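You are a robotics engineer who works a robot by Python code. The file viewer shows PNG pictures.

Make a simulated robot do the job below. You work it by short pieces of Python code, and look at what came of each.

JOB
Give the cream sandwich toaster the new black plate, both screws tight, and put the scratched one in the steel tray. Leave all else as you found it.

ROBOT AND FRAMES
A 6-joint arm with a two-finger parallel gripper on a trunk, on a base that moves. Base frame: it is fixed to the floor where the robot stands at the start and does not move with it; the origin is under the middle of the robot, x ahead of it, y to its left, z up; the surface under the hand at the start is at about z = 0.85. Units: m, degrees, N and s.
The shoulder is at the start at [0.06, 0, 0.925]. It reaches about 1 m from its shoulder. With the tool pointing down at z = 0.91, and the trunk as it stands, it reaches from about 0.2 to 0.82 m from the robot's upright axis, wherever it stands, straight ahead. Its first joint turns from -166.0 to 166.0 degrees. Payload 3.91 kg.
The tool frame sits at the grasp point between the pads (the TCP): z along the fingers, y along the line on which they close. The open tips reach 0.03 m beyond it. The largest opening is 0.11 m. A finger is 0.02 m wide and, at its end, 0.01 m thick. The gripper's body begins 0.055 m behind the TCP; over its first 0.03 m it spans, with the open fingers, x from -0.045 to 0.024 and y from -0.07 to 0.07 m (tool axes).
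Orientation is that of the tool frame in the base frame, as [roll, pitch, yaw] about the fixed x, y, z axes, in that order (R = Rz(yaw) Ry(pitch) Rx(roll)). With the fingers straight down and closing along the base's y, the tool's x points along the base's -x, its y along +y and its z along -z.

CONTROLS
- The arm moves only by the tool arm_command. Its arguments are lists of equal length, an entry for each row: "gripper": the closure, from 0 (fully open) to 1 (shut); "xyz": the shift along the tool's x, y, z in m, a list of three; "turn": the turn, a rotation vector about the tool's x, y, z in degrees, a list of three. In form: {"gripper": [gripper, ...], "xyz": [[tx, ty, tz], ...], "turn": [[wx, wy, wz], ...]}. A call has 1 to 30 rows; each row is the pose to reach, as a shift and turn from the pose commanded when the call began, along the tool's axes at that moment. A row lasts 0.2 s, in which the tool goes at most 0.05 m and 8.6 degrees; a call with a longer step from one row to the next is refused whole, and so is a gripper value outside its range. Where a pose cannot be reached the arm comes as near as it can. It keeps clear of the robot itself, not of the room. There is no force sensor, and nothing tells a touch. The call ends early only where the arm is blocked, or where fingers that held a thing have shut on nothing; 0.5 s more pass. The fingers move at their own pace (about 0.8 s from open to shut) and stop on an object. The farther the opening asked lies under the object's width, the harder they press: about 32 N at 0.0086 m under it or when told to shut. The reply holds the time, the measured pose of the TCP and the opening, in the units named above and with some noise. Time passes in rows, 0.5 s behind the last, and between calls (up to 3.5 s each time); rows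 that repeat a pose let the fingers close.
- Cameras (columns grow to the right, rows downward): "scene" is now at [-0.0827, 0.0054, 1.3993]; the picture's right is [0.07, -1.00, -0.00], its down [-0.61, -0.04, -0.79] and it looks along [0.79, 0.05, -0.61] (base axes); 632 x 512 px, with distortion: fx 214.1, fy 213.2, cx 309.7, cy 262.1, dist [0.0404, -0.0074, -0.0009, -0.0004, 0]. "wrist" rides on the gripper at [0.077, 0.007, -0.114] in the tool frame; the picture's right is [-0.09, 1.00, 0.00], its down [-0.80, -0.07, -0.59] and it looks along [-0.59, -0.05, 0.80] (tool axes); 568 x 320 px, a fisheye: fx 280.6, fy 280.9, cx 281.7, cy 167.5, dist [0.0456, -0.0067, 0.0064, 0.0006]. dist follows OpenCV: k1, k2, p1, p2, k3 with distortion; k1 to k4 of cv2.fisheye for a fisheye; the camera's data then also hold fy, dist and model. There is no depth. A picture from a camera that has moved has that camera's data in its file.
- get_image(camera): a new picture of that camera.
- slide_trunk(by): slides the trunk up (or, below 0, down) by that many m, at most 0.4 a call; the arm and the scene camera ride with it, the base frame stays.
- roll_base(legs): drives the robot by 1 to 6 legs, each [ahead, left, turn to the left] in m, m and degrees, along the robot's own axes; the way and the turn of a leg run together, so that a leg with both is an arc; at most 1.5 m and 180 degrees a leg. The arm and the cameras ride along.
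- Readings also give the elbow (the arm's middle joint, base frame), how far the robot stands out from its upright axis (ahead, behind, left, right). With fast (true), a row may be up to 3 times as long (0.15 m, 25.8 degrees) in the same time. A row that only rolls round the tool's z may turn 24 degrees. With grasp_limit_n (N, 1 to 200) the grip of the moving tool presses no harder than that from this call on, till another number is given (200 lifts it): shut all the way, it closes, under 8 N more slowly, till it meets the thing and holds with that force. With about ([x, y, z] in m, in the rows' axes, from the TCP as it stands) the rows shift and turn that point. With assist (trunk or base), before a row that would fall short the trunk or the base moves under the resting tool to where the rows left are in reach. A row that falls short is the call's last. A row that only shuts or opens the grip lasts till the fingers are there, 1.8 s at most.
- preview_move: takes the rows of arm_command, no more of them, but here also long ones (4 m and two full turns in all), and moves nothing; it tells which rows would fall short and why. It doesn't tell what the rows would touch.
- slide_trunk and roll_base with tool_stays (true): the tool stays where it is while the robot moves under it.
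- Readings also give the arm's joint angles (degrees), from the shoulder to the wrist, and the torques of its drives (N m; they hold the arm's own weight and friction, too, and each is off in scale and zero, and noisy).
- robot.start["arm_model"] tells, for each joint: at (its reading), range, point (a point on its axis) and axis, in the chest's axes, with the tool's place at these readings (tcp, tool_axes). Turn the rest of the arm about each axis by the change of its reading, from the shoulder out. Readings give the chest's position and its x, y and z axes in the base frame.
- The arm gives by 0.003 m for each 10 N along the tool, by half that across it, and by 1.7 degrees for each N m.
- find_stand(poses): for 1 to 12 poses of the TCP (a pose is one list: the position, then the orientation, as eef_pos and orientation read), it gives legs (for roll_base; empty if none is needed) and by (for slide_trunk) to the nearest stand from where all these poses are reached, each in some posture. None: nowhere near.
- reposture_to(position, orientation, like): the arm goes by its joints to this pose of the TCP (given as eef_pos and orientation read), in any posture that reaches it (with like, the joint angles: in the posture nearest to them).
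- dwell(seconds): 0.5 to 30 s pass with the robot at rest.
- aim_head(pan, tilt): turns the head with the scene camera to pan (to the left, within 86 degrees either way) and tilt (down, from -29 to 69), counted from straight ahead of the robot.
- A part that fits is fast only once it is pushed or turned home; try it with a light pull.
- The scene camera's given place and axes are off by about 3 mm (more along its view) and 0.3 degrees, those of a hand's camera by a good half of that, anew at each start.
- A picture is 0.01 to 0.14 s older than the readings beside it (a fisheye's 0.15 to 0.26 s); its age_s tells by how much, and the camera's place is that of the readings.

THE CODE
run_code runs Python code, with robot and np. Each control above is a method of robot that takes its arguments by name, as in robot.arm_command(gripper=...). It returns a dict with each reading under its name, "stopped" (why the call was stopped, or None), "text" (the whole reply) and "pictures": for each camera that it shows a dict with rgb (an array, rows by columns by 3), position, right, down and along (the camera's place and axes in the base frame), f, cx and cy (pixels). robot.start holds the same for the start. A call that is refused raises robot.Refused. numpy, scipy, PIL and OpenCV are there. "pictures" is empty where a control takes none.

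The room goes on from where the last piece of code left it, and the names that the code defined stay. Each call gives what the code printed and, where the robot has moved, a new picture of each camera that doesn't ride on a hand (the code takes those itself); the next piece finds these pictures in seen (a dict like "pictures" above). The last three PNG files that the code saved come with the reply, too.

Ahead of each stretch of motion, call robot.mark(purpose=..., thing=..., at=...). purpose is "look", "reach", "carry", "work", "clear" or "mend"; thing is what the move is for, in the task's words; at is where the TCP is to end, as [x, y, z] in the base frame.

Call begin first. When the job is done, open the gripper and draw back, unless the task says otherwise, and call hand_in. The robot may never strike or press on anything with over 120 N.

Request:
begin()

```text
The code runs in /workdir/runs/start0.
time_s: 0.0
eef_pos: [0.4935, -0.1292, 1.0617]
orientation: [179.9, 0.1, 180.0]
finger_gap: 0.1102
joint angles: [8.5, 19.0, 0.0, 75.9, 0.0, 85.1, -8.5]
joint torques: [-1.28, -15.26, 0.55, -13.76, -1.47, 0.01, -0.06]
elbow: [0.1519, -0.0146, 1.3458]
trunk travel left (down, up): [-0.34, 0.2]
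robot x, y, heading: [-0.0032, -0.002, 0.1]
stands out: [0.541, 0.28, 0.28, 0.28]
chest position: [0.0001, -0.0009, 0.924]
chest axes: [[1.0, 0.0, -0.0007], [0.0, 1.0, 0.0003], [0.0007, -0.0003, 1.0]]
head pan, tilt: [3.8, 37.8]
at 0 s; pictures: scene
```

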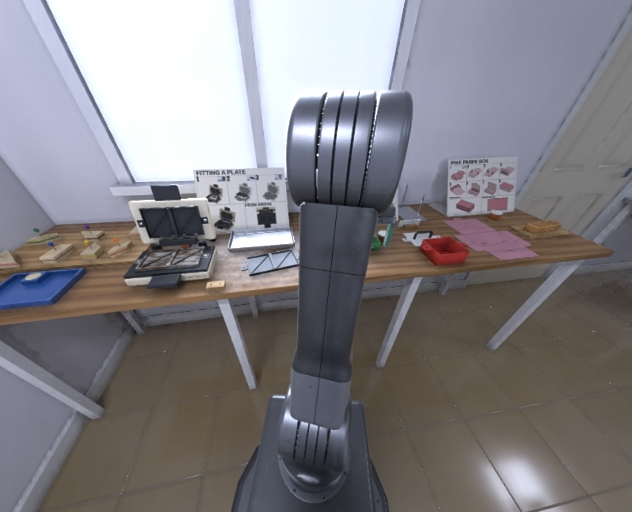

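```python
from PIL import Image
import cv2, json
print(robot.start.keys())
print(robot.start['arm_model'])
s=robot.get_image(camera='scene'); w=robot.get_image(camera='wrist')
print(s.keys()); print(s['text'])
ps=s['pictures']['scene']; pw=w['pictures']['wrist']
print({k:v for k,v in ps.items() if k!='rgb'}); print({k:v for k,v in pw.items() if k!='rgb'})
Image.fromarray(ps['rgb']).crop((100,150,330,310)).resize((1380,960),Image.LANCZOS).save('a.png')
Image.fromarray(pw['rgb']).resize((1136,640),Image.LANCZOS).save('b.png')
```

```text
dict_keys(['stopped', 'text', 'time_s', 'eef_pos', 'orientation', 'finger_gap', 'joint angles', 'joint torques', 'elbow', 'trunk travel left (down, up)', 'robot x, y, heading', 'stands out', 'chest position', 'chest axes', 'head pan, tilt', 'pictures', 'arm_model'])
{'at': [8.46, 19.04, 0.0, 75.87, 0.0, 85.1, -8.46], 'range': [[-164.0, 164.0], [-84.0, 118.0], [0.0, 0.0], [2.0, 152.0], [-164.0, 164.0], [-115.0, 115.0], [-172.0, 172.0]], 'point': [[0.0594, 0.0002, -0.1798], [0.0593, 0.0003, 0.0002], [0.1008, -0.0059, 0.1221], [0.151, -0.0133, 0.423], [0.2603, -0.0296, 0.3635], [0.492, -0.1299, 0.3427], [0.4921, -0.1299, 0.2727]], 'axis': [[0.0007, -0.0003, -1.0], [0.1471, 0.9891, -0.0002], [0.0, 0.0, 0.0], [0.1471, 0.9891, -0.0002], [0.9856, -0.1466, -0.0847], [0.1471, 0.9891, -0.0002], [0.0007, -0.0003, -1.0]], 'slides': [False, False, False, False, False, False, False], 'tcp': [0.4922, -0.1299, 0.1377], 'tool_axes': [[-1.0, 0.0, -0.0007], [0.0, 1.0, -0.0003], [0.0007, -0.0003, -1.0]]}
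dict_keys(['stopped', 'text', 'taken', 'pictures'])
taken
{'position': array([-0.0827,  0.0054,  1.3993]), 'right': array([ 6.650e-02, -9.978e-01, -3.000e-04]), 'down': array([-0.6119, -0.0405, -0.7899]), 'along': array([ 0.7881,  0.0527, -0.6133]), 'f': 214.1, 'cx': 309.7, 'cy': 262.1, 'fy': 213.2, 'dist': array([ 0.0404, -0.0074, -0.0009, -0.0004,  0.    ]), 'model': 'radial', 'age_s': 0.039}
{'position': array([ 0.4159, -0.1251,  1.1768]), 'right': array([0.0883, 0.9961, 0.    ]), 'down': array([ 0.8013, -0.071 ,  0.594 ]), 'along': array([ 0.5917, -0.0524, -0.8045]), 'f': 280.6, 'cx': 281.7, 'cy': 167.5, 'fy': 280.9, 'dist': array([ 0.0456, -0.0067,  0.0064,  0.0006]), 'model': 'fisheye', 'age_s': 0.25}
at 0 s; pictures: a.png, b.png
```

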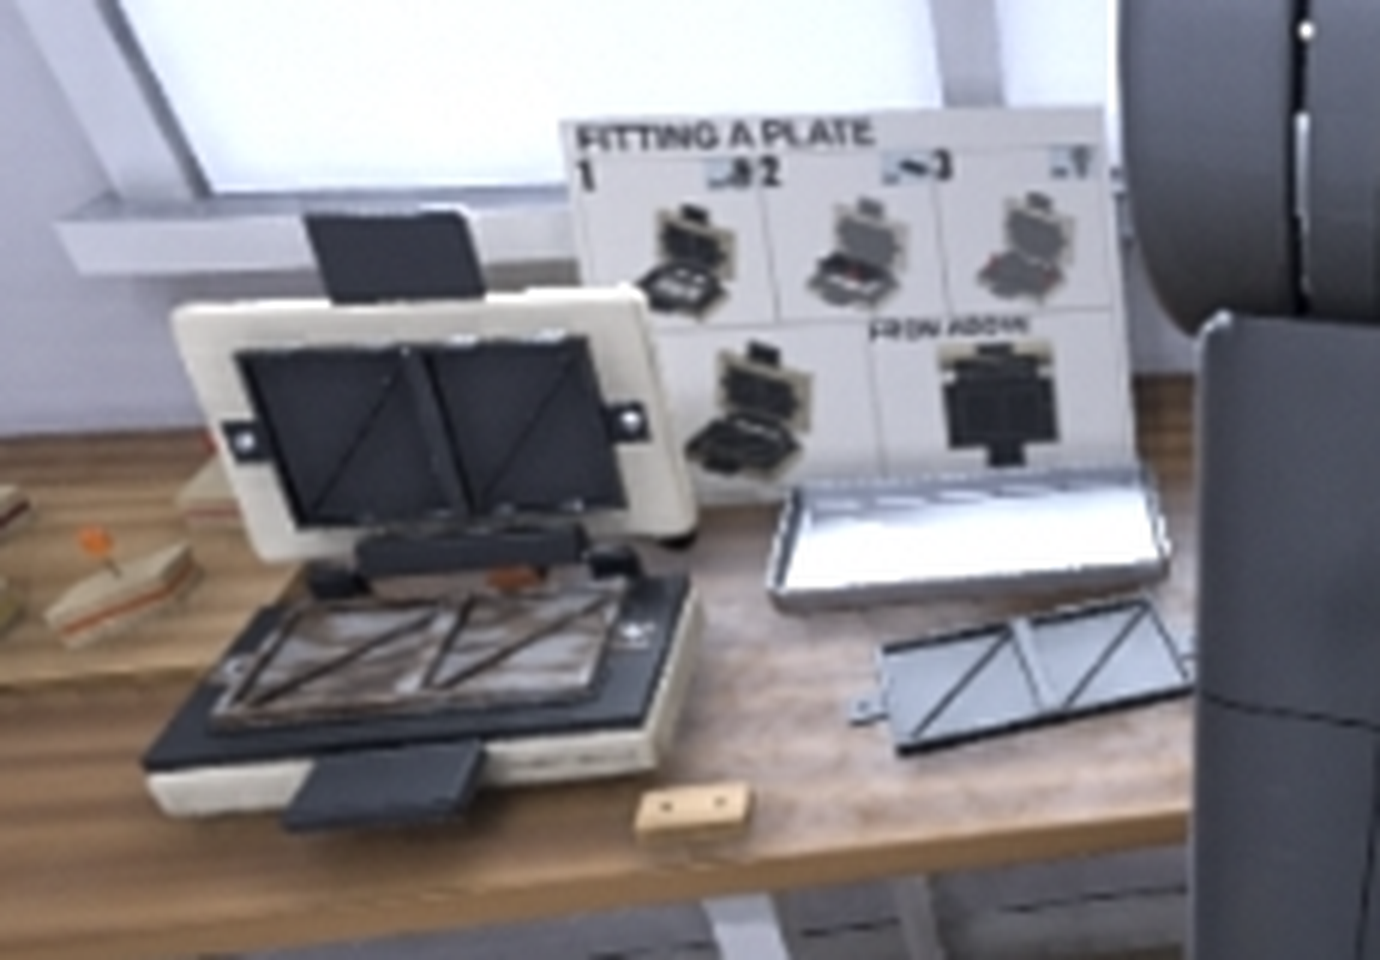

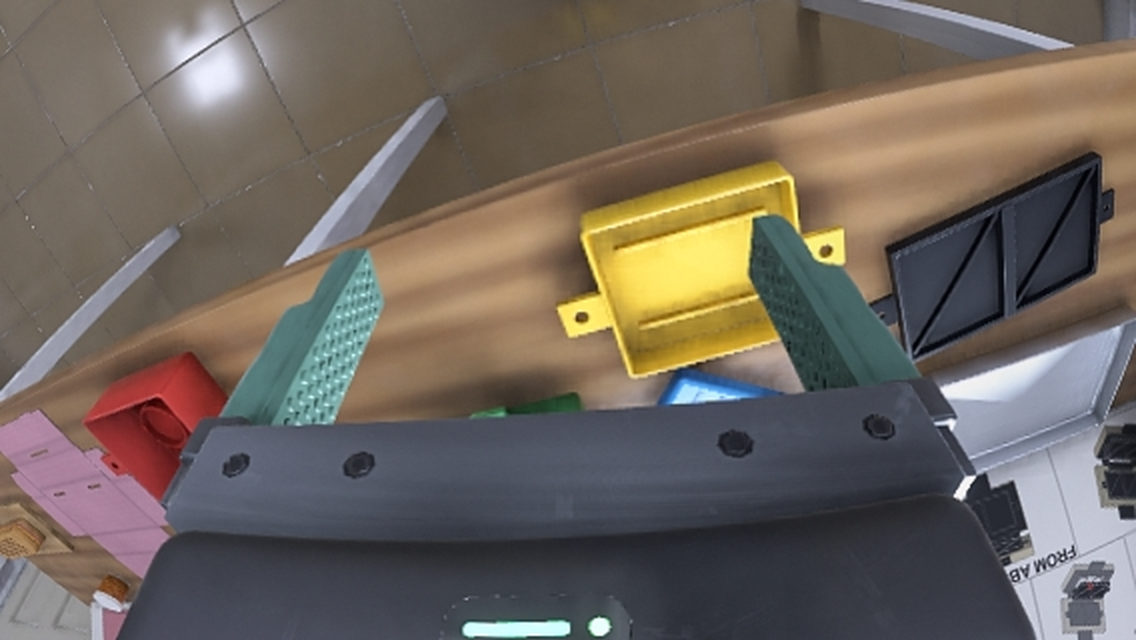

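```python
from scipy.spatial.transform import Rotation as Rot
def K(p): return np.array([[p['f'],0,p['cx']],[0,p['fy'],p['cy']],[0,0,1.]])
def Rc(p):
    M=np.array([p['right'],p['down'],p['along']]).T
    U,_,V=np.linalg.svd(M); return U@V
def ray(p,uv):
    uv=np.array(uv,float).reshape(-1,1,2)
    if p['model']=='fisheye': n=cv2.fisheye.undistortPoints(uv,K(p),np.array(p['dist'],float))
    else: n=cv2.undistortPointsIter(uv,K(p),np.array(p['dist'],float),None,None,(3,50,1e-9))
    n=n.reshape(-1,2); d=np.c_[n,np.ones(len(n))]@Rc(p).T
    return d/np.linalg.norm(d,axis=1)[:,None]
def onz(p,uv,z):
    d=ray(p,uv); o=np.array(p['position']); t=(z-o[2])/d[:,2]
    return o+d*t[:,None]
def proj(p,P):
    P=np.array(P,float).reshape(-1,3); c=(P-np.array(p['position']))@Rc(p)
    if p['model']=='fisheye':
        r=np.hypot(c[:,0],c[:,1]); th=np.arctan2(r,c[:,2]); k=p['dist']
        td=th*(1+k[0]*th**2+k[1]*th**4+k[2]*th**6+k[3]*th**8); s=td/np.maximum(r,1e-12)
        return np.c_[p['f']*c[:,0]*s+p['cx'],p['fy']*c[:,1]*s+p['cy']]
    x=c[:,0]/c[:,2]; y=c[:,1]/c[:,2]; k1,k2,p1,p2,k3=p['dist']; r2=x*x+y*y
    g=1+k1*r2+k2*r2*r2+k3*r2**3
    return np.c_[p['f']*(x*g+2*p1*x*y+p2*(r2+2*x*x))+p['cx'],p['fy']*(y*g+p1*(r2+2*y*y)+2*p2*x*y)+p['cy']]
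def tri(obs):
    A=np.zeros((3,3));b=np.zeros(3)
    for p,uv in obs:
        d=ray(p,uv)[0]; M=np.eye(3)-np.outer(d,d); A+=M; b+=M@np.array(p['position'])
    X=np.linalg.solve(A,b)
    return X,[np.round(proj(p,X)[0]-np.array(uv),1) for p,uv in obs]
def snap(cam,n=1):
    L=[robot.get_image(camera=cam)['pictures'][cam] for i in range(n)]
    p=dict(L[-1]); p['rgb']=np.clip(np.mean([l['rgb'].astype(float) for l in L],0)+.5,0,255).astype(np.uint8)
    for k in ['position','right','down','along']: p[k]=np.mean([l[k] for l in L],0)
    return p
from PIL import ImageDraw
def crop(p,box,sc,name,grid=0,gamma=1,pts=None):
    a=p['rgb'] if isinstance(p,dict) else p
    if gamma!=1: a=(255*(a/255.)**gamma).astype(np.uint8)
    im=Image.fromarray(a).crop(box).resize(((box[2]-box[0])*sc,(box[3]-box[1])*sc),Image.BICUBIC)
    d=ImageDraw.Draw(im)
    if grid:
        for u in range(-(-box[0]//grid)*grid,box[2],grid):
            x=(u-box[0]+.5)*sc; d.line([(x,0),(x,8)],fill='red'); d.text((x+2,8),str(u),fill='red')
            for v in range(-(-box[1]//grid)*grid,box[3],grid):
                y=(v-box[1]+.5)*sc; d.ellipse([x-1,y-1,x+1,y+1],fill='red')
        for v in range(-(-box[1]//grid)*grid,box[3],grid):
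            y=(v-box[1]+.5)*sc; d.line([(0,y),(8,y)],fill='red'); d.text((10,y-5),str(v),fill='red')
    if pts is not None:
        for u,v in pts:
            x=(u-box[0]+.5)*sc;y=(v-box[1]+.5)*sc; d.line([(x-5,y),(x+5,y)],fill='lime'); d.line([(x,y-5),(x,y+5)],fill='lime')
    im.save(name)
np.set_printoptions(precision=4,suppress=True)
S0=snap('scene',8); W0=snap('wrist',4)
crop(S0,(0,130,316,350),4,'a.png',20); crop(S0,(316,130,632,350),4,'b.png',20); crop(S0,(185,160,300,240),10,'c.png')
print(onz(S0,[(215,286),(127,285),(209,277),(249,275),(298,265),(229,251),(294,247),(0,325),(300,284),(610,255)],.85))
```

```text
[[ 0.4585  0.3861  0.85  ]
 [ 0.4446  0.6986  0.85  ]
 [ 0.5049  0.4289  0.85  ]
 [ 0.526   0.2815  0.85  ]
 [ 0.6006  0.0993  0.85  ]
 [ 0.6801  0.4167  0.85  ]
 [ 0.7319  0.1322  0.85  ]
 [ 0.2617  0.9342  0.85  ]
 [ 0.4887  0.0795  0.85  ]
 [ 0.7515 -1.1891  0.85  ]]
at 0 s; pictures: a.png, b.png, c.png
```

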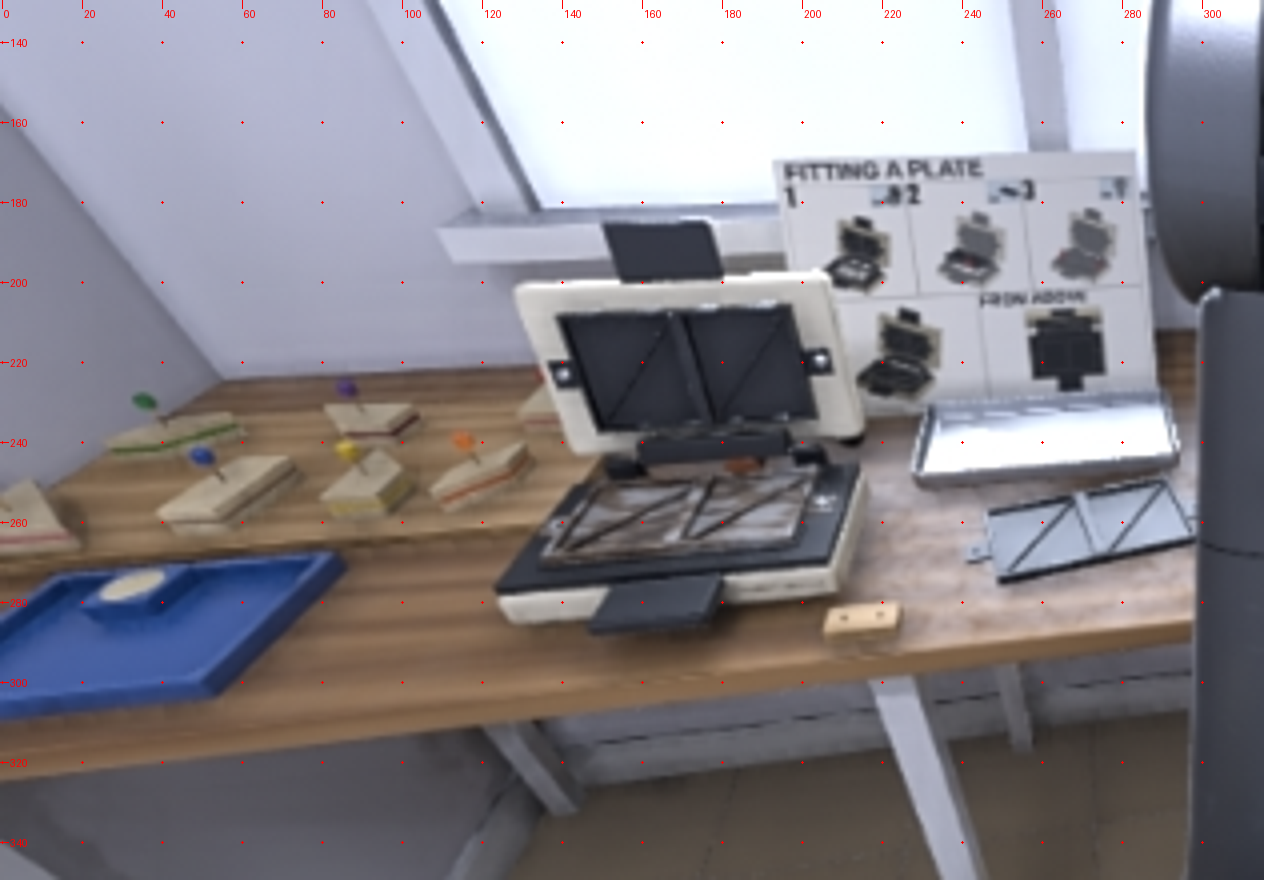

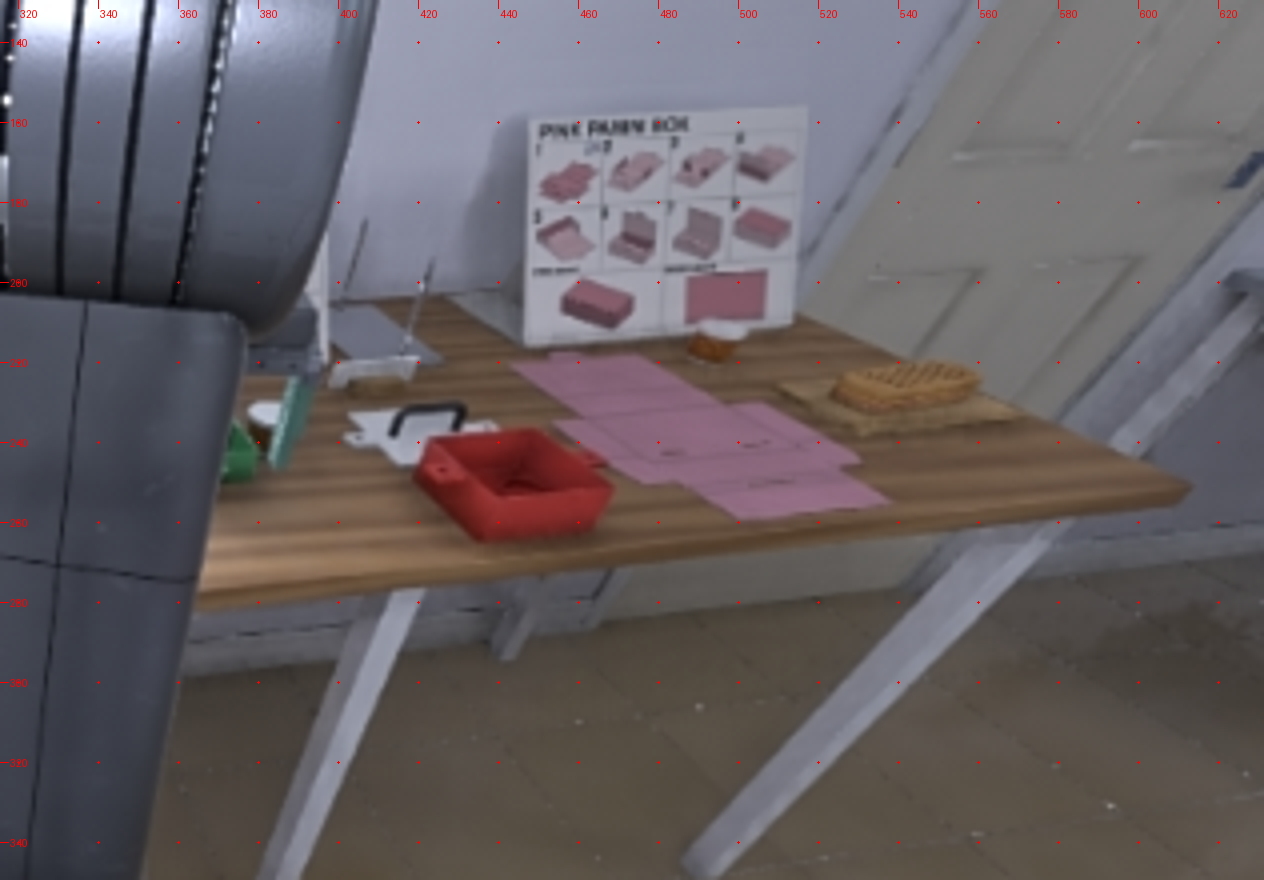

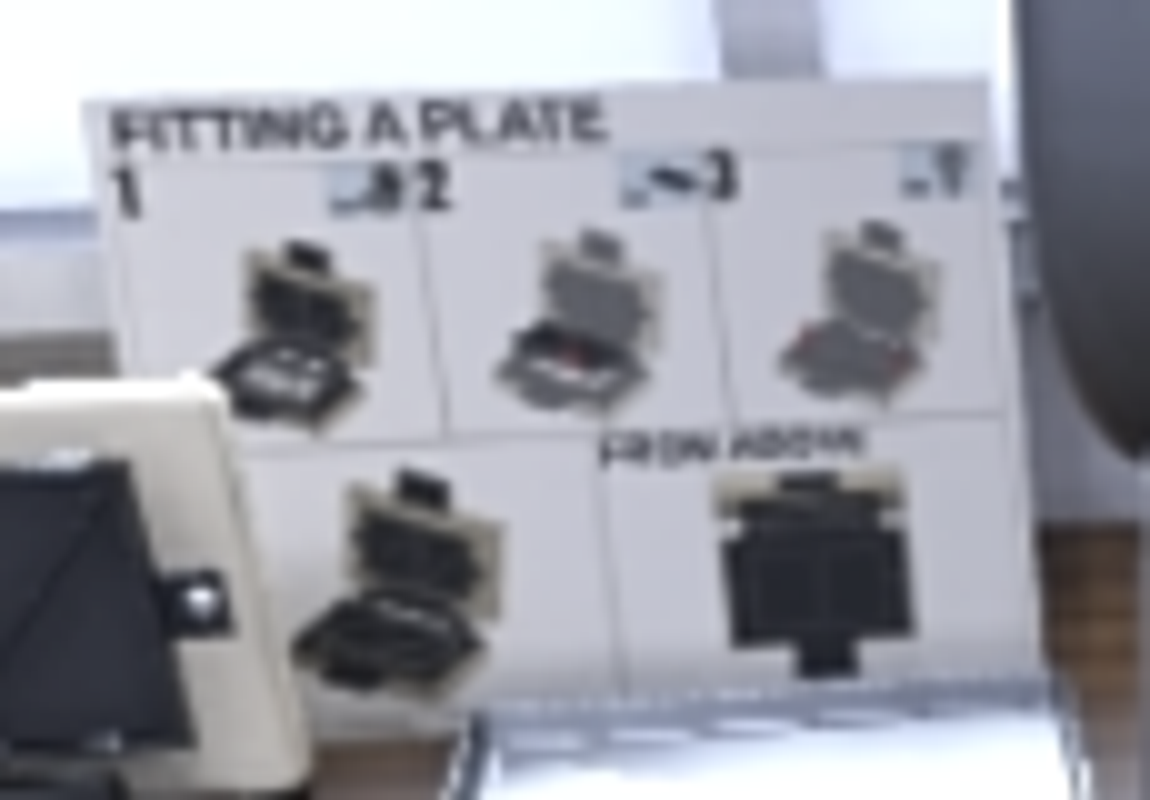

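```python
print(onz(S0,[(253,388),(381,366),(490,348),(97,416)],0))
print(onz(S0,[(138,261),(205,255),(124,277),(207,270),(214,246)],.90))
print(onz(S0,[(185,246)],.86))
print(onz(S0,[(243,267),(249,275),(298,265),(290,249),(246,257)],.855))
print(onz(W0,[(554,102),(549,76),(443,123),(457,180),(548,137),(441,158)],.855))
print(tri([(S0,(243.5,267)),(W0,(553.5,102.5))]))
print(tri([(S0,(290.5,249.3)),(W0,(456.5,179))]))
crop(W0,(400,40,568,320),4,'a.png',20)
```

```text
[[ 0.4575  0.3827  0.    ]
 [ 0.6424 -0.4104  0.    ]
 [ 0.8292 -1.1785  0.    ]
 [ 0.2785  1.1812  0.    ]]
[[0.5225 0.6896 0.9   ]
 [0.5771 0.4622 0.9   ]
 [0.4335 0.6738 0.9   ]
 [0.4878 0.4139 0.9   ]
 [0.6421 0.4541 0.9   ]]
[[0.6909 0.6173 0.86  ]]
[[0.5669 0.3169 0.855 ]
 [0.5205 0.279  0.855 ]
 [0.5943 0.0984 0.855 ]
 [0.7072 0.147  0.855 ]
 [0.6342 0.3253 0.855 ]]
[[0.5596 0.3083 0.855 ]
 [0.5162 0.2745 0.855 ]
 [0.5951 0.087  0.855 ]
 [0.7044 0.1439 0.855 ]
 [0.6275 0.3283 0.855 ]
 [0.6561 0.0987 0.855 ]]
(array([0.5632, 0.3124, 0.8546]), [array([0.3, 0.7]), array([1.2, 1.4])])
(array([0.7039, 0.1438, 0.8545]), [array([0.1, 0.2]), array([0.4, 0.6])])
at 0 s; pictures: a.png
```

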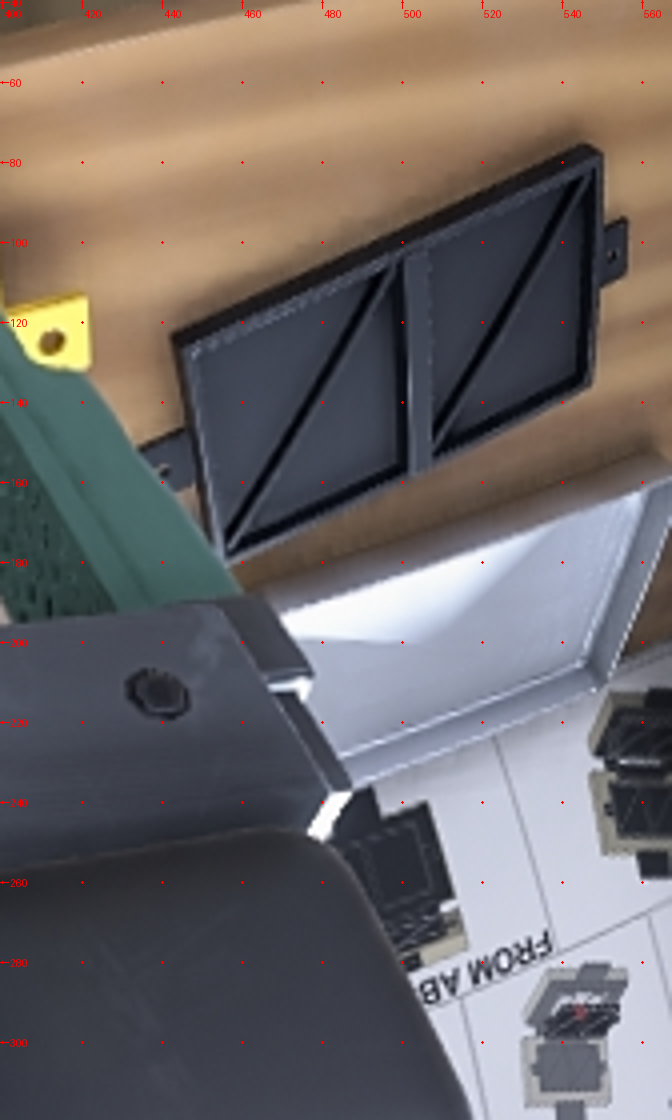

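```python
robot.mark(purpose='reach',thing='cream sandwich toaster',at=[0.545,0.17,1.06])
r=robot.roll_base(legs=[[0.05,0.30,0]])
print(r['text'])
S1=snap('scene',8); W1=snap('wrist',4)
crop(S1,(180,150,330,310),7,'a.png',20)
Image.fromarray(W1['rgb'][::-1,::-1]).resize((1420,800),Image.BICUBIC).save('b.png')
crop(S1,(360,140,560,300),5,'c.png',20)
```

```text
time_s: 2.1
eef_pos: [0.542, 0.1626, 1.0614]
orientation: [179.9, -0.1, -179.7]
finger_gap: 0.1102
joint angles: [8.4, 19.0, 0.0, 75.8, 0.0, 85.2, -8.4]
joint torques: [-1.29, -15.61, 0.92, -14.66, -1.38, -0.01, -0.03]
elbow: [0.1998, 0.2781, 1.3487]
trunk travel left (down, up): [-0.34, 0.2]
robot x, y, heading: [0.0475, 0.2913, 0.1]
stands out: [0.541, 0.28, 0.28, 0.28]
chest position: [0.0477, 0.291, 0.9251]
chest axes: [[1.0, 0.0049, -0.0007], [-0.0049, 1.0, 0.0007], [0.0007, -0.0007, 1.0]]
head pan, tilt: [3.8, 37.8]
at 2 s; pictures: scene, a.png, b.png, c.png
```

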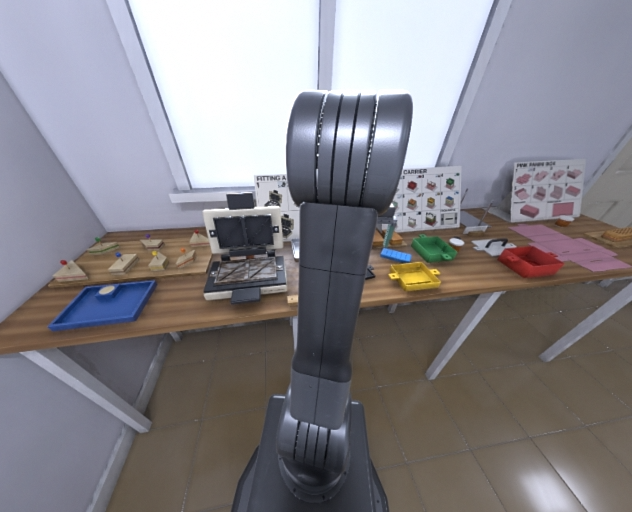

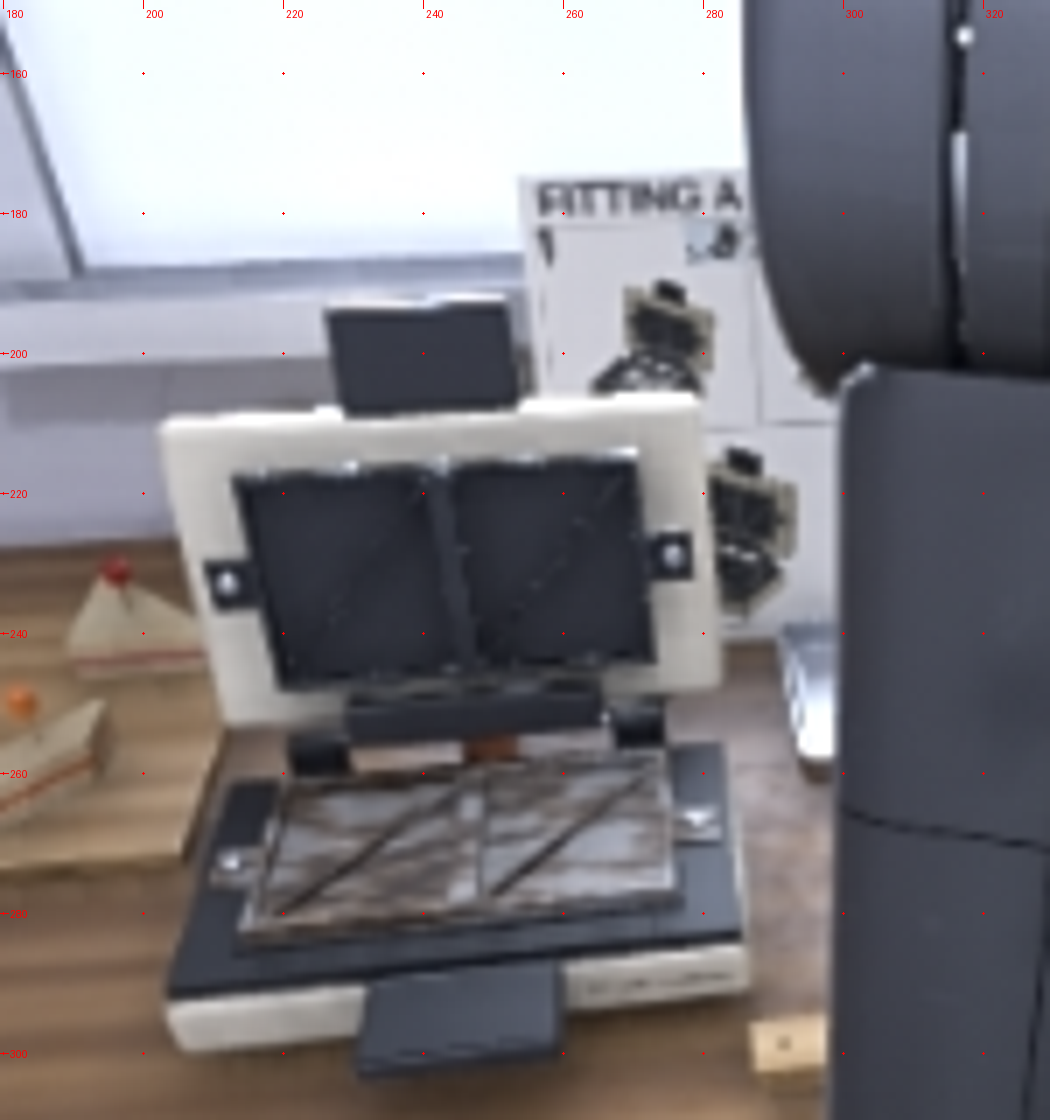

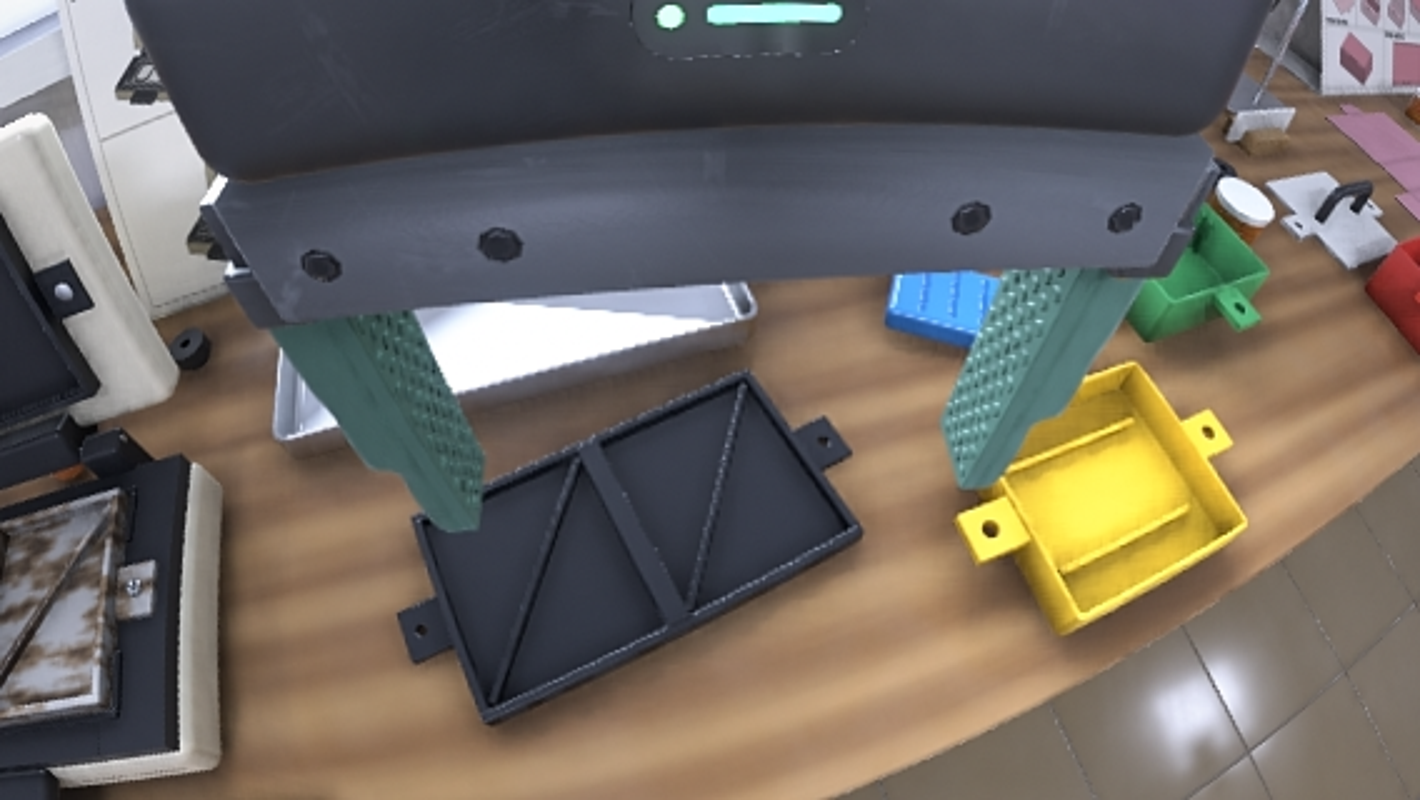

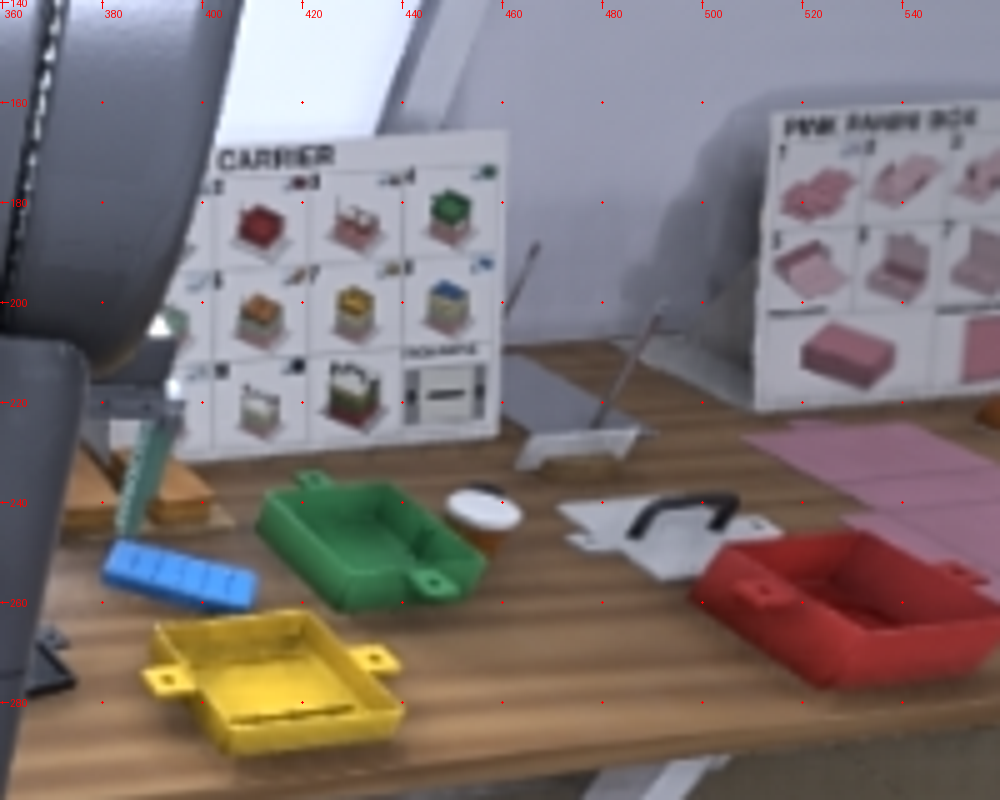

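```python
W1=snap('wrist',12)
crop(W1,(480,50,568,150),10,'a.png',10)
crop(S1,(200,235,300,310),12,'b.png',10)
print(tri([(S0,(185,246)),(S1,(249.5,256)),(W1,(540,130))]))
print(tri([(S0,(205,254.5)),(S1,(279.3,266)),(W1,(513.5,85))]))
print(tri([(S0,(138.3,260.3)),(S1,(212.5,272.5))]))
for a,b in [((128,200.5),(202.5,209.5)),((206,197),(279,206)),((150.5,185.5),(226,193.5)),((177,184.5),(252,192.3)),((140,222.5),(212,232.5)),((204.5,219.5),(275.7,228.7)),((143,243),(211.5,253)),((215.5,238),(282.5,247))]:
    print(tri([(S0,a),(S1,b)]))
```

```text
(array([0.6595, 0.5917, 0.8725]), [array([1. , 1.8]), array([0.9, 0.9]), array([5.8, 5.4])])
(array([0.5653, 0.4504, 0.9073]), [array([1.1, 0.9]), array([0.1, 0.1]), array([4., 2.])])
(array([0.5096, 0.6733, 0.9125]), [array([-0.1,  0.3]), array([ 0.1, -0.3])])
(array([0.6411, 0.7161, 1.0851]), [array([0. , 0.3]), array([ 0. , -0.3])])
(array([0.7096, 0.4628, 1.0801]), [array([0. , 0.8]), array([ 0.1, -0.8])])
(array([0.679 , 0.6371, 1.1298]), [array([0. , 0.2]), array([-0. , -0.3])])
(array([0.7021, 0.5531, 1.1289]), [array([0. , 0.3]), array([ 0. , -0.3])])
(array([0.6184, 0.6952, 1.0086]), [array([-0. ,  0.4]), array([ 0. , -0.4])])
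(array([0.6717, 0.4754, 1.0042]), [array([-0. ,  0.4]), array([ 0. , -0.4])])
(array([0.6043, 0.715 , 0.9258]), [array([-0. ,  0.2]), array([ 0. , -0.2])])
(array([0.6767, 0.4575, 0.9174]), [array([-0. ,  0.1]), array([ 0. , -0.1])])
at 2 s; pictures: a.png, b.png
```

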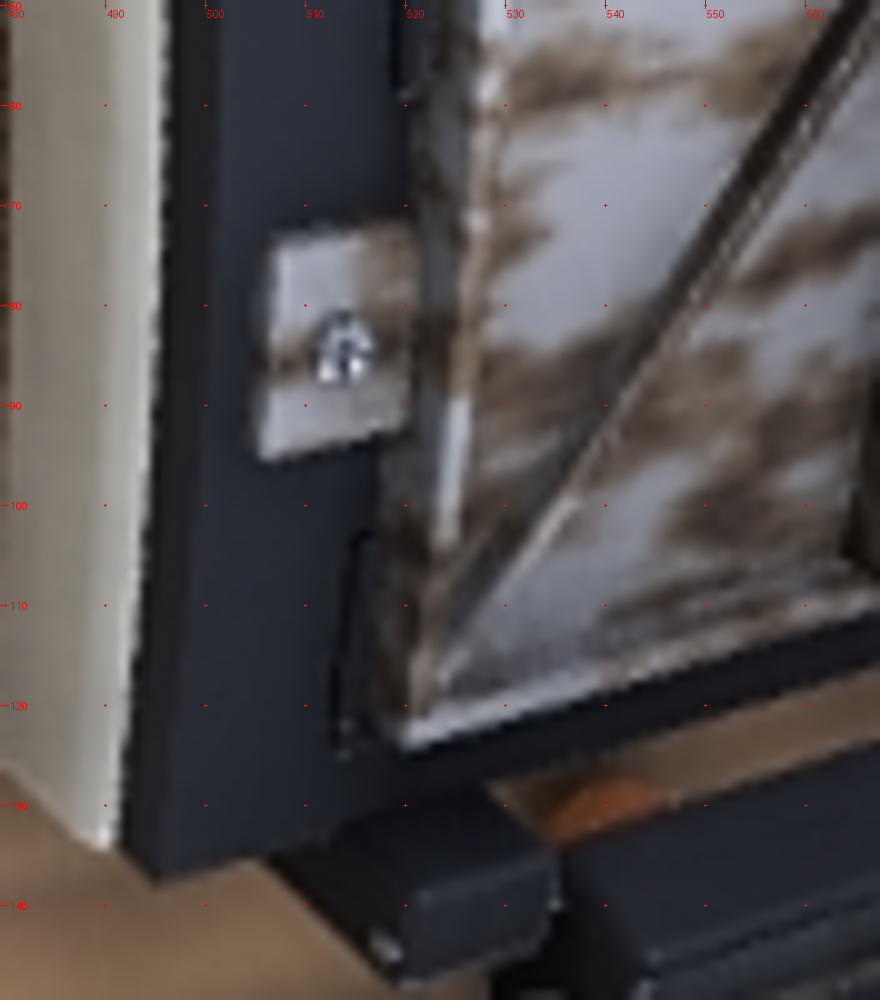

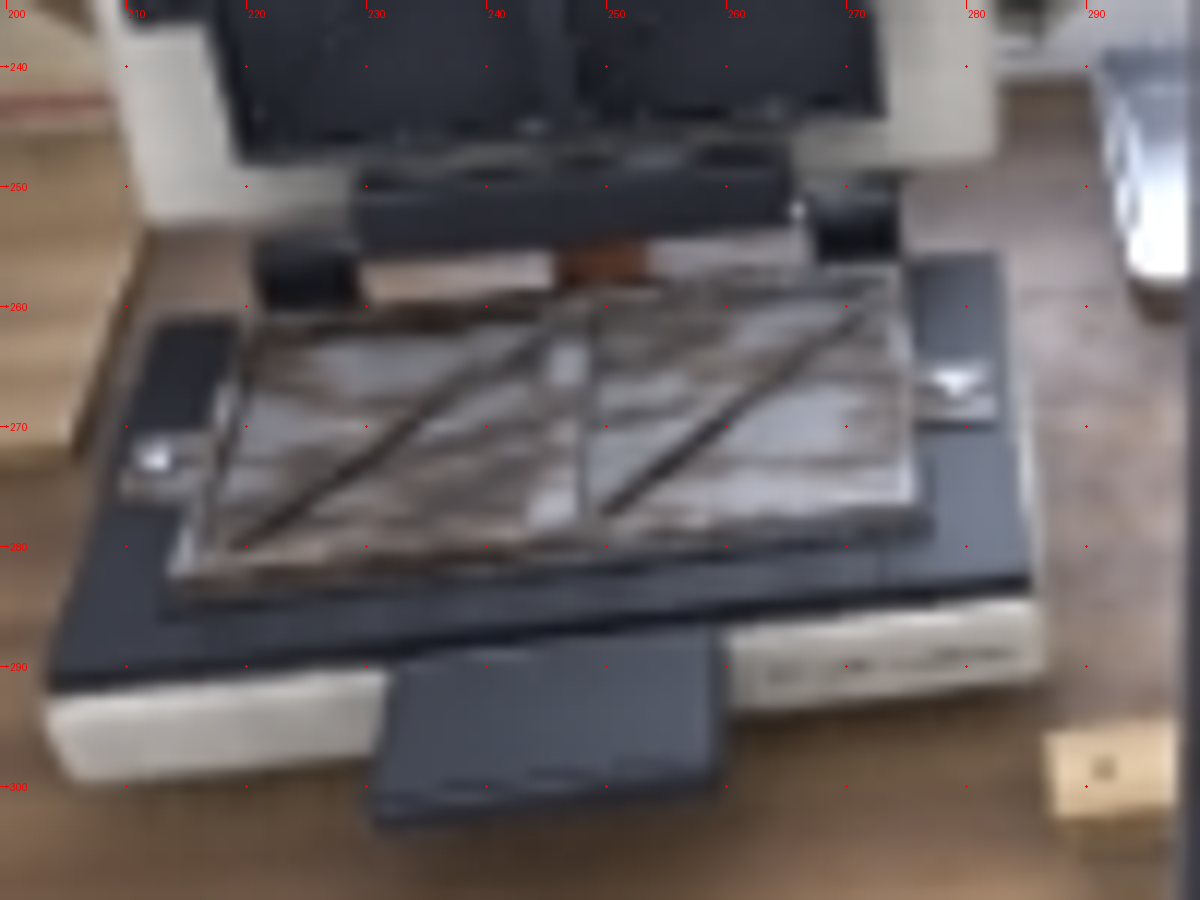

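```python
def Rof(o): return Rot.from_euler('xyz',o,degrees=True)
def down(yaw=0,pitch=0):  # yaw about base z; pitch>0 tips fingers forward
    return Rot.from_euler('z',yaw,degrees=True)*Rot.from_euler('y',-pitch,degrees=True)*Rof([180,0,180])
class C: pass
cur=C(); cur.p=np.array(r['eef_pos']); cur.R=Rof(r['orientation']); cur.g=0.0; cur.r=r
def brief(r):
    print('t',r['time_s'],'pos',r['eef_pos'],'ori',r['orientation'],'gap',r['finger_gap'],'stopped',r['stopped']); print('  q',r['joint angles'],'tau',r['joint torques'])
def rows_of(poses):
    return dict(gripper=[float(g) for p,R,g in poses],xyz=[cur.R.inv().apply(p-cur.p).tolist() for p,R,g in poses],turn=[(cur.R.inv()*R).as_rotvec(degrees=True).tolist() for p,R,g in poses])
def send(poses,quiet=False,**kw):
    for i in range(0,len(poses),30):
        ch=poses[i:i+30]
        r=robot.arm_command(**rows_of(ch),**kw)
        cur.p,cur.R,cur.g=np.array(ch[-1][0]),ch[-1][1],ch[-1][2]; cur.r=r
        if r['stopped']:
            print(r['text']); return r
    if not quiet: brief(r)
    return r
def plan(wps,v=0.04,w=7.5):
    # wps: list of (p,R,g[,v]); straight pieces
    out=[];p0,R0,g0=cur.p,cur.R,cur.g
    for wp in wps:
        p,R,g=wp[:3]; vv=wp[3] if len(wp)>3 else v
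        p=p0 if p is None else np.array(p,float); R=R0 if R is None else R; g=g0 if g is None else g
        rv=(R0.inv()*R).as_rotvec()
        n=max(1,int(np.ceil(max(np.linalg.norm(p-p0)/vv,np.degrees(np.linalg.norm(rv))/w))))
        for k in range(1,n+1):
            s=k/n; out.append((p0+(p-p0)*s,R0*Rot.from_rotvec(rv*s),g0+(g-g0)*s))
        p0,R0,g0=p,R,g
    return out
def go(wps,v=0.04,w=7.5,**kw): return send(plan(wps,v,w),**kw)
def show(p,name,sc=2.5,flip=True,gamma=1):
    a=p['rgb'][::-1,::-1] if flip else p['rgb']
    if gamma!=1: a=(255*(a/255.)**gamma).astype(np.uint8)
    Image.fromarray(np.ascontiguousarray(a)).resize((int(a.shape[1]*sc),int(a.shape[0]*sc)),Image.BICUBIC).save(name)
robot.mark(purpose='look',thing='screwdriver for the screws, and the fitting card',at=[0.63,0.27,1.11])
r=go([([0.63,0.27,1.11],down(5,40),0)])
print(r['pictures'].keys())
S2=snap('scene',8); W2=snap('wrist',8)
show(W2,'a.png'); crop(S2,(300,150,460,310),6,'b.png',20)
```

```text
t 4.3 pos [0.6311, 0.274, 1.1098] ori [-179.7, 39.7, -174.9] gap 0.1102 stopped None
  q [-5.1, 11.2, 0.0, 85.1, -0.7, 43.9, 0.8] tau [-1.22, -12.69, 0.95, -15.38, -1.47, -0.72, 0.01]
dict_keys([])
at 4 s; pictures: scene, a.png, b.png
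```

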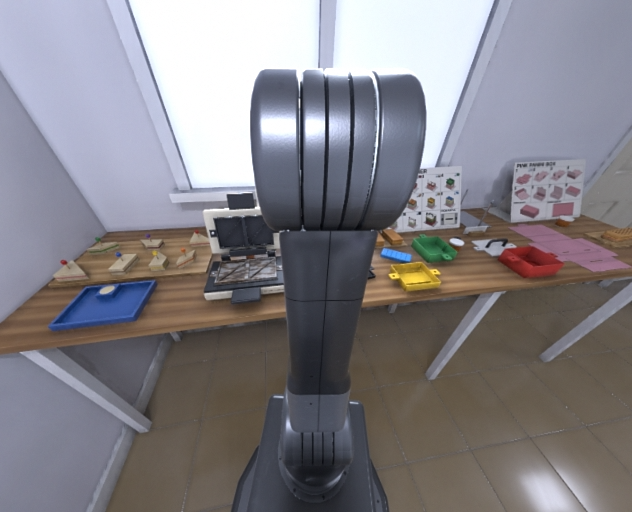

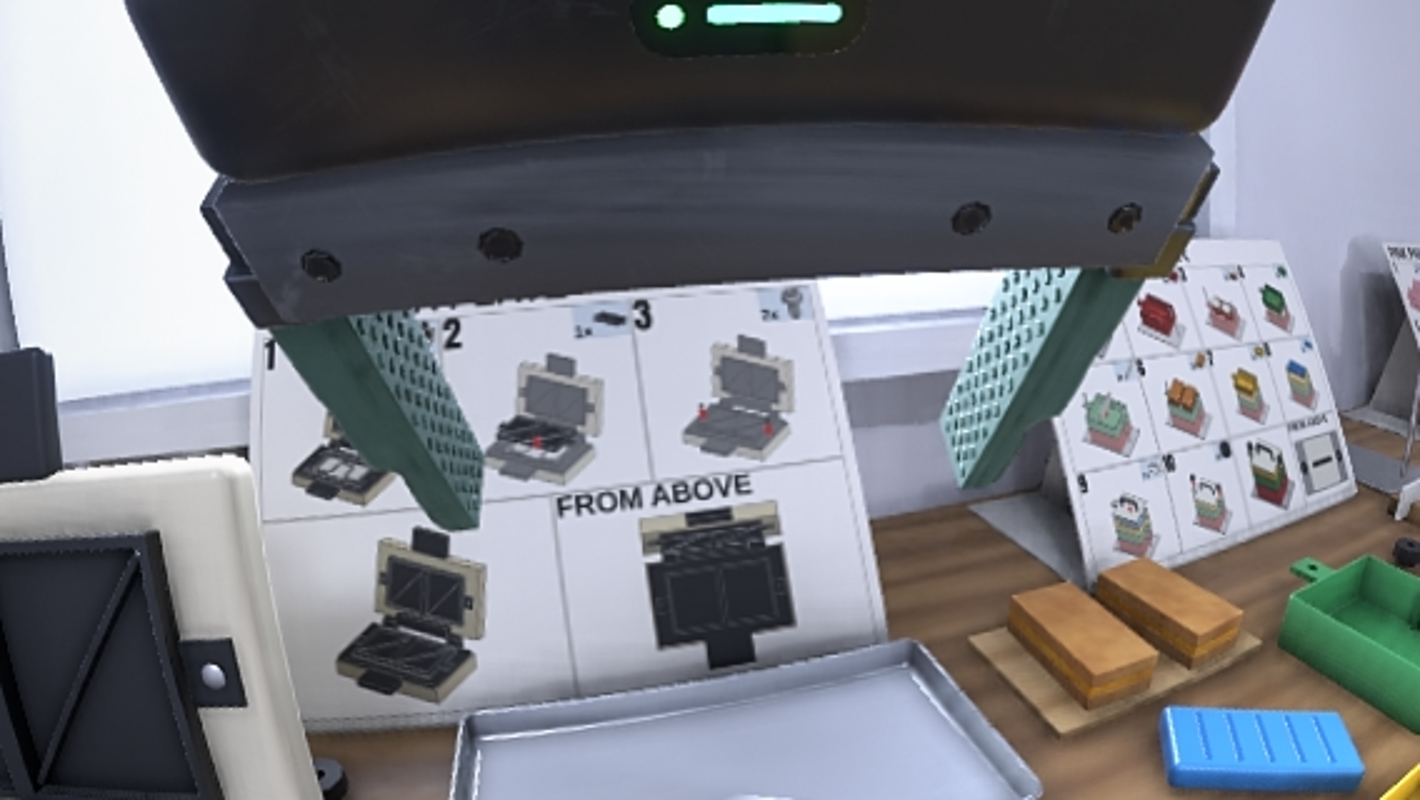

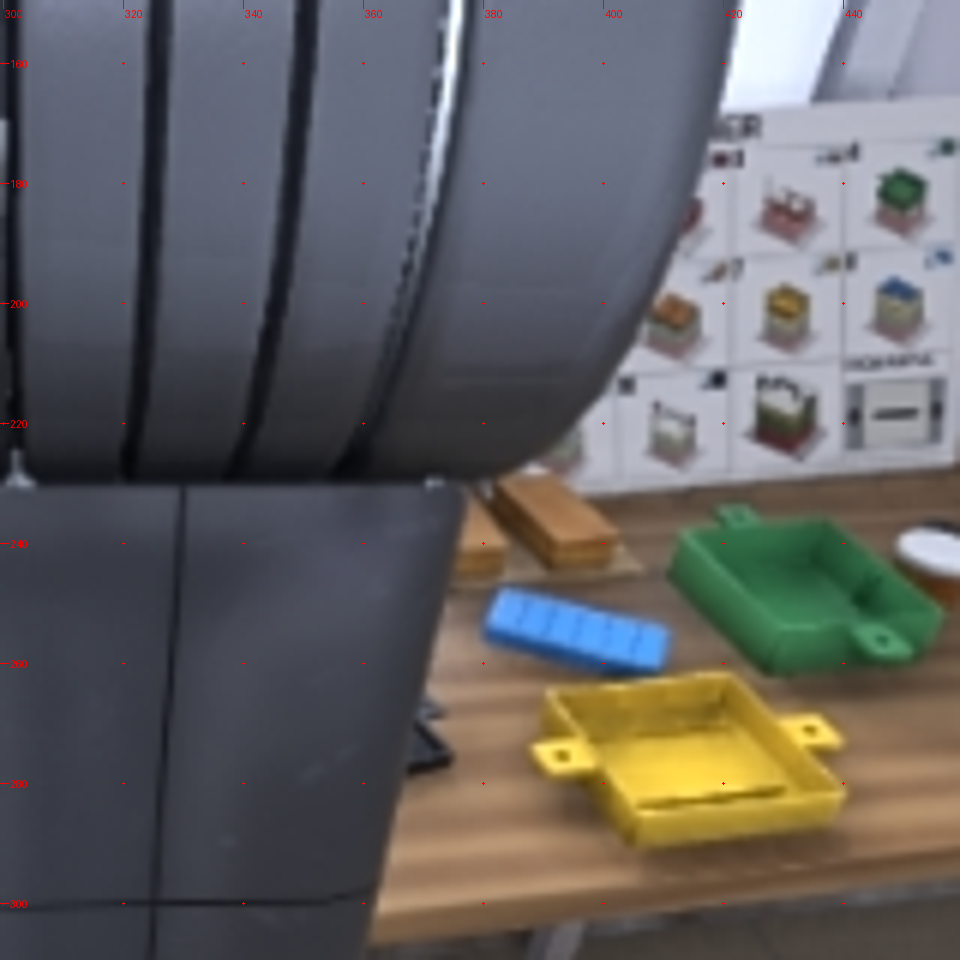

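```python
W2=snap('wrist',16)
fl=np.ascontiguousarray(W2['rgb'][::-1,::-1])
crop(fl,(180,105,345,205),8,'a.png')
crop(fl,(100,190,345,320),5,'b.png')
print(tri([(W1,(567-76.5,319-137.5)),(W2,(567-130,319-309))]))
print(tri([(S0,(185,246)),(S1,(249.5,256.5))]))
print(onz(W1,[(540,127)],0.85))
```

```text
(array([0.7602, 0.5135, 0.8603]), [array([0. , 0.6]), array([ 0.1, -0.7])])
(array([0.6583, 0.5934, 0.8791]), [array([-0.1,  0.7]), array([ 0.1, -0.7])])
[[0.6564 0.5968 0.85  ]]
at 4 s; pictures: a.png, b.png
```

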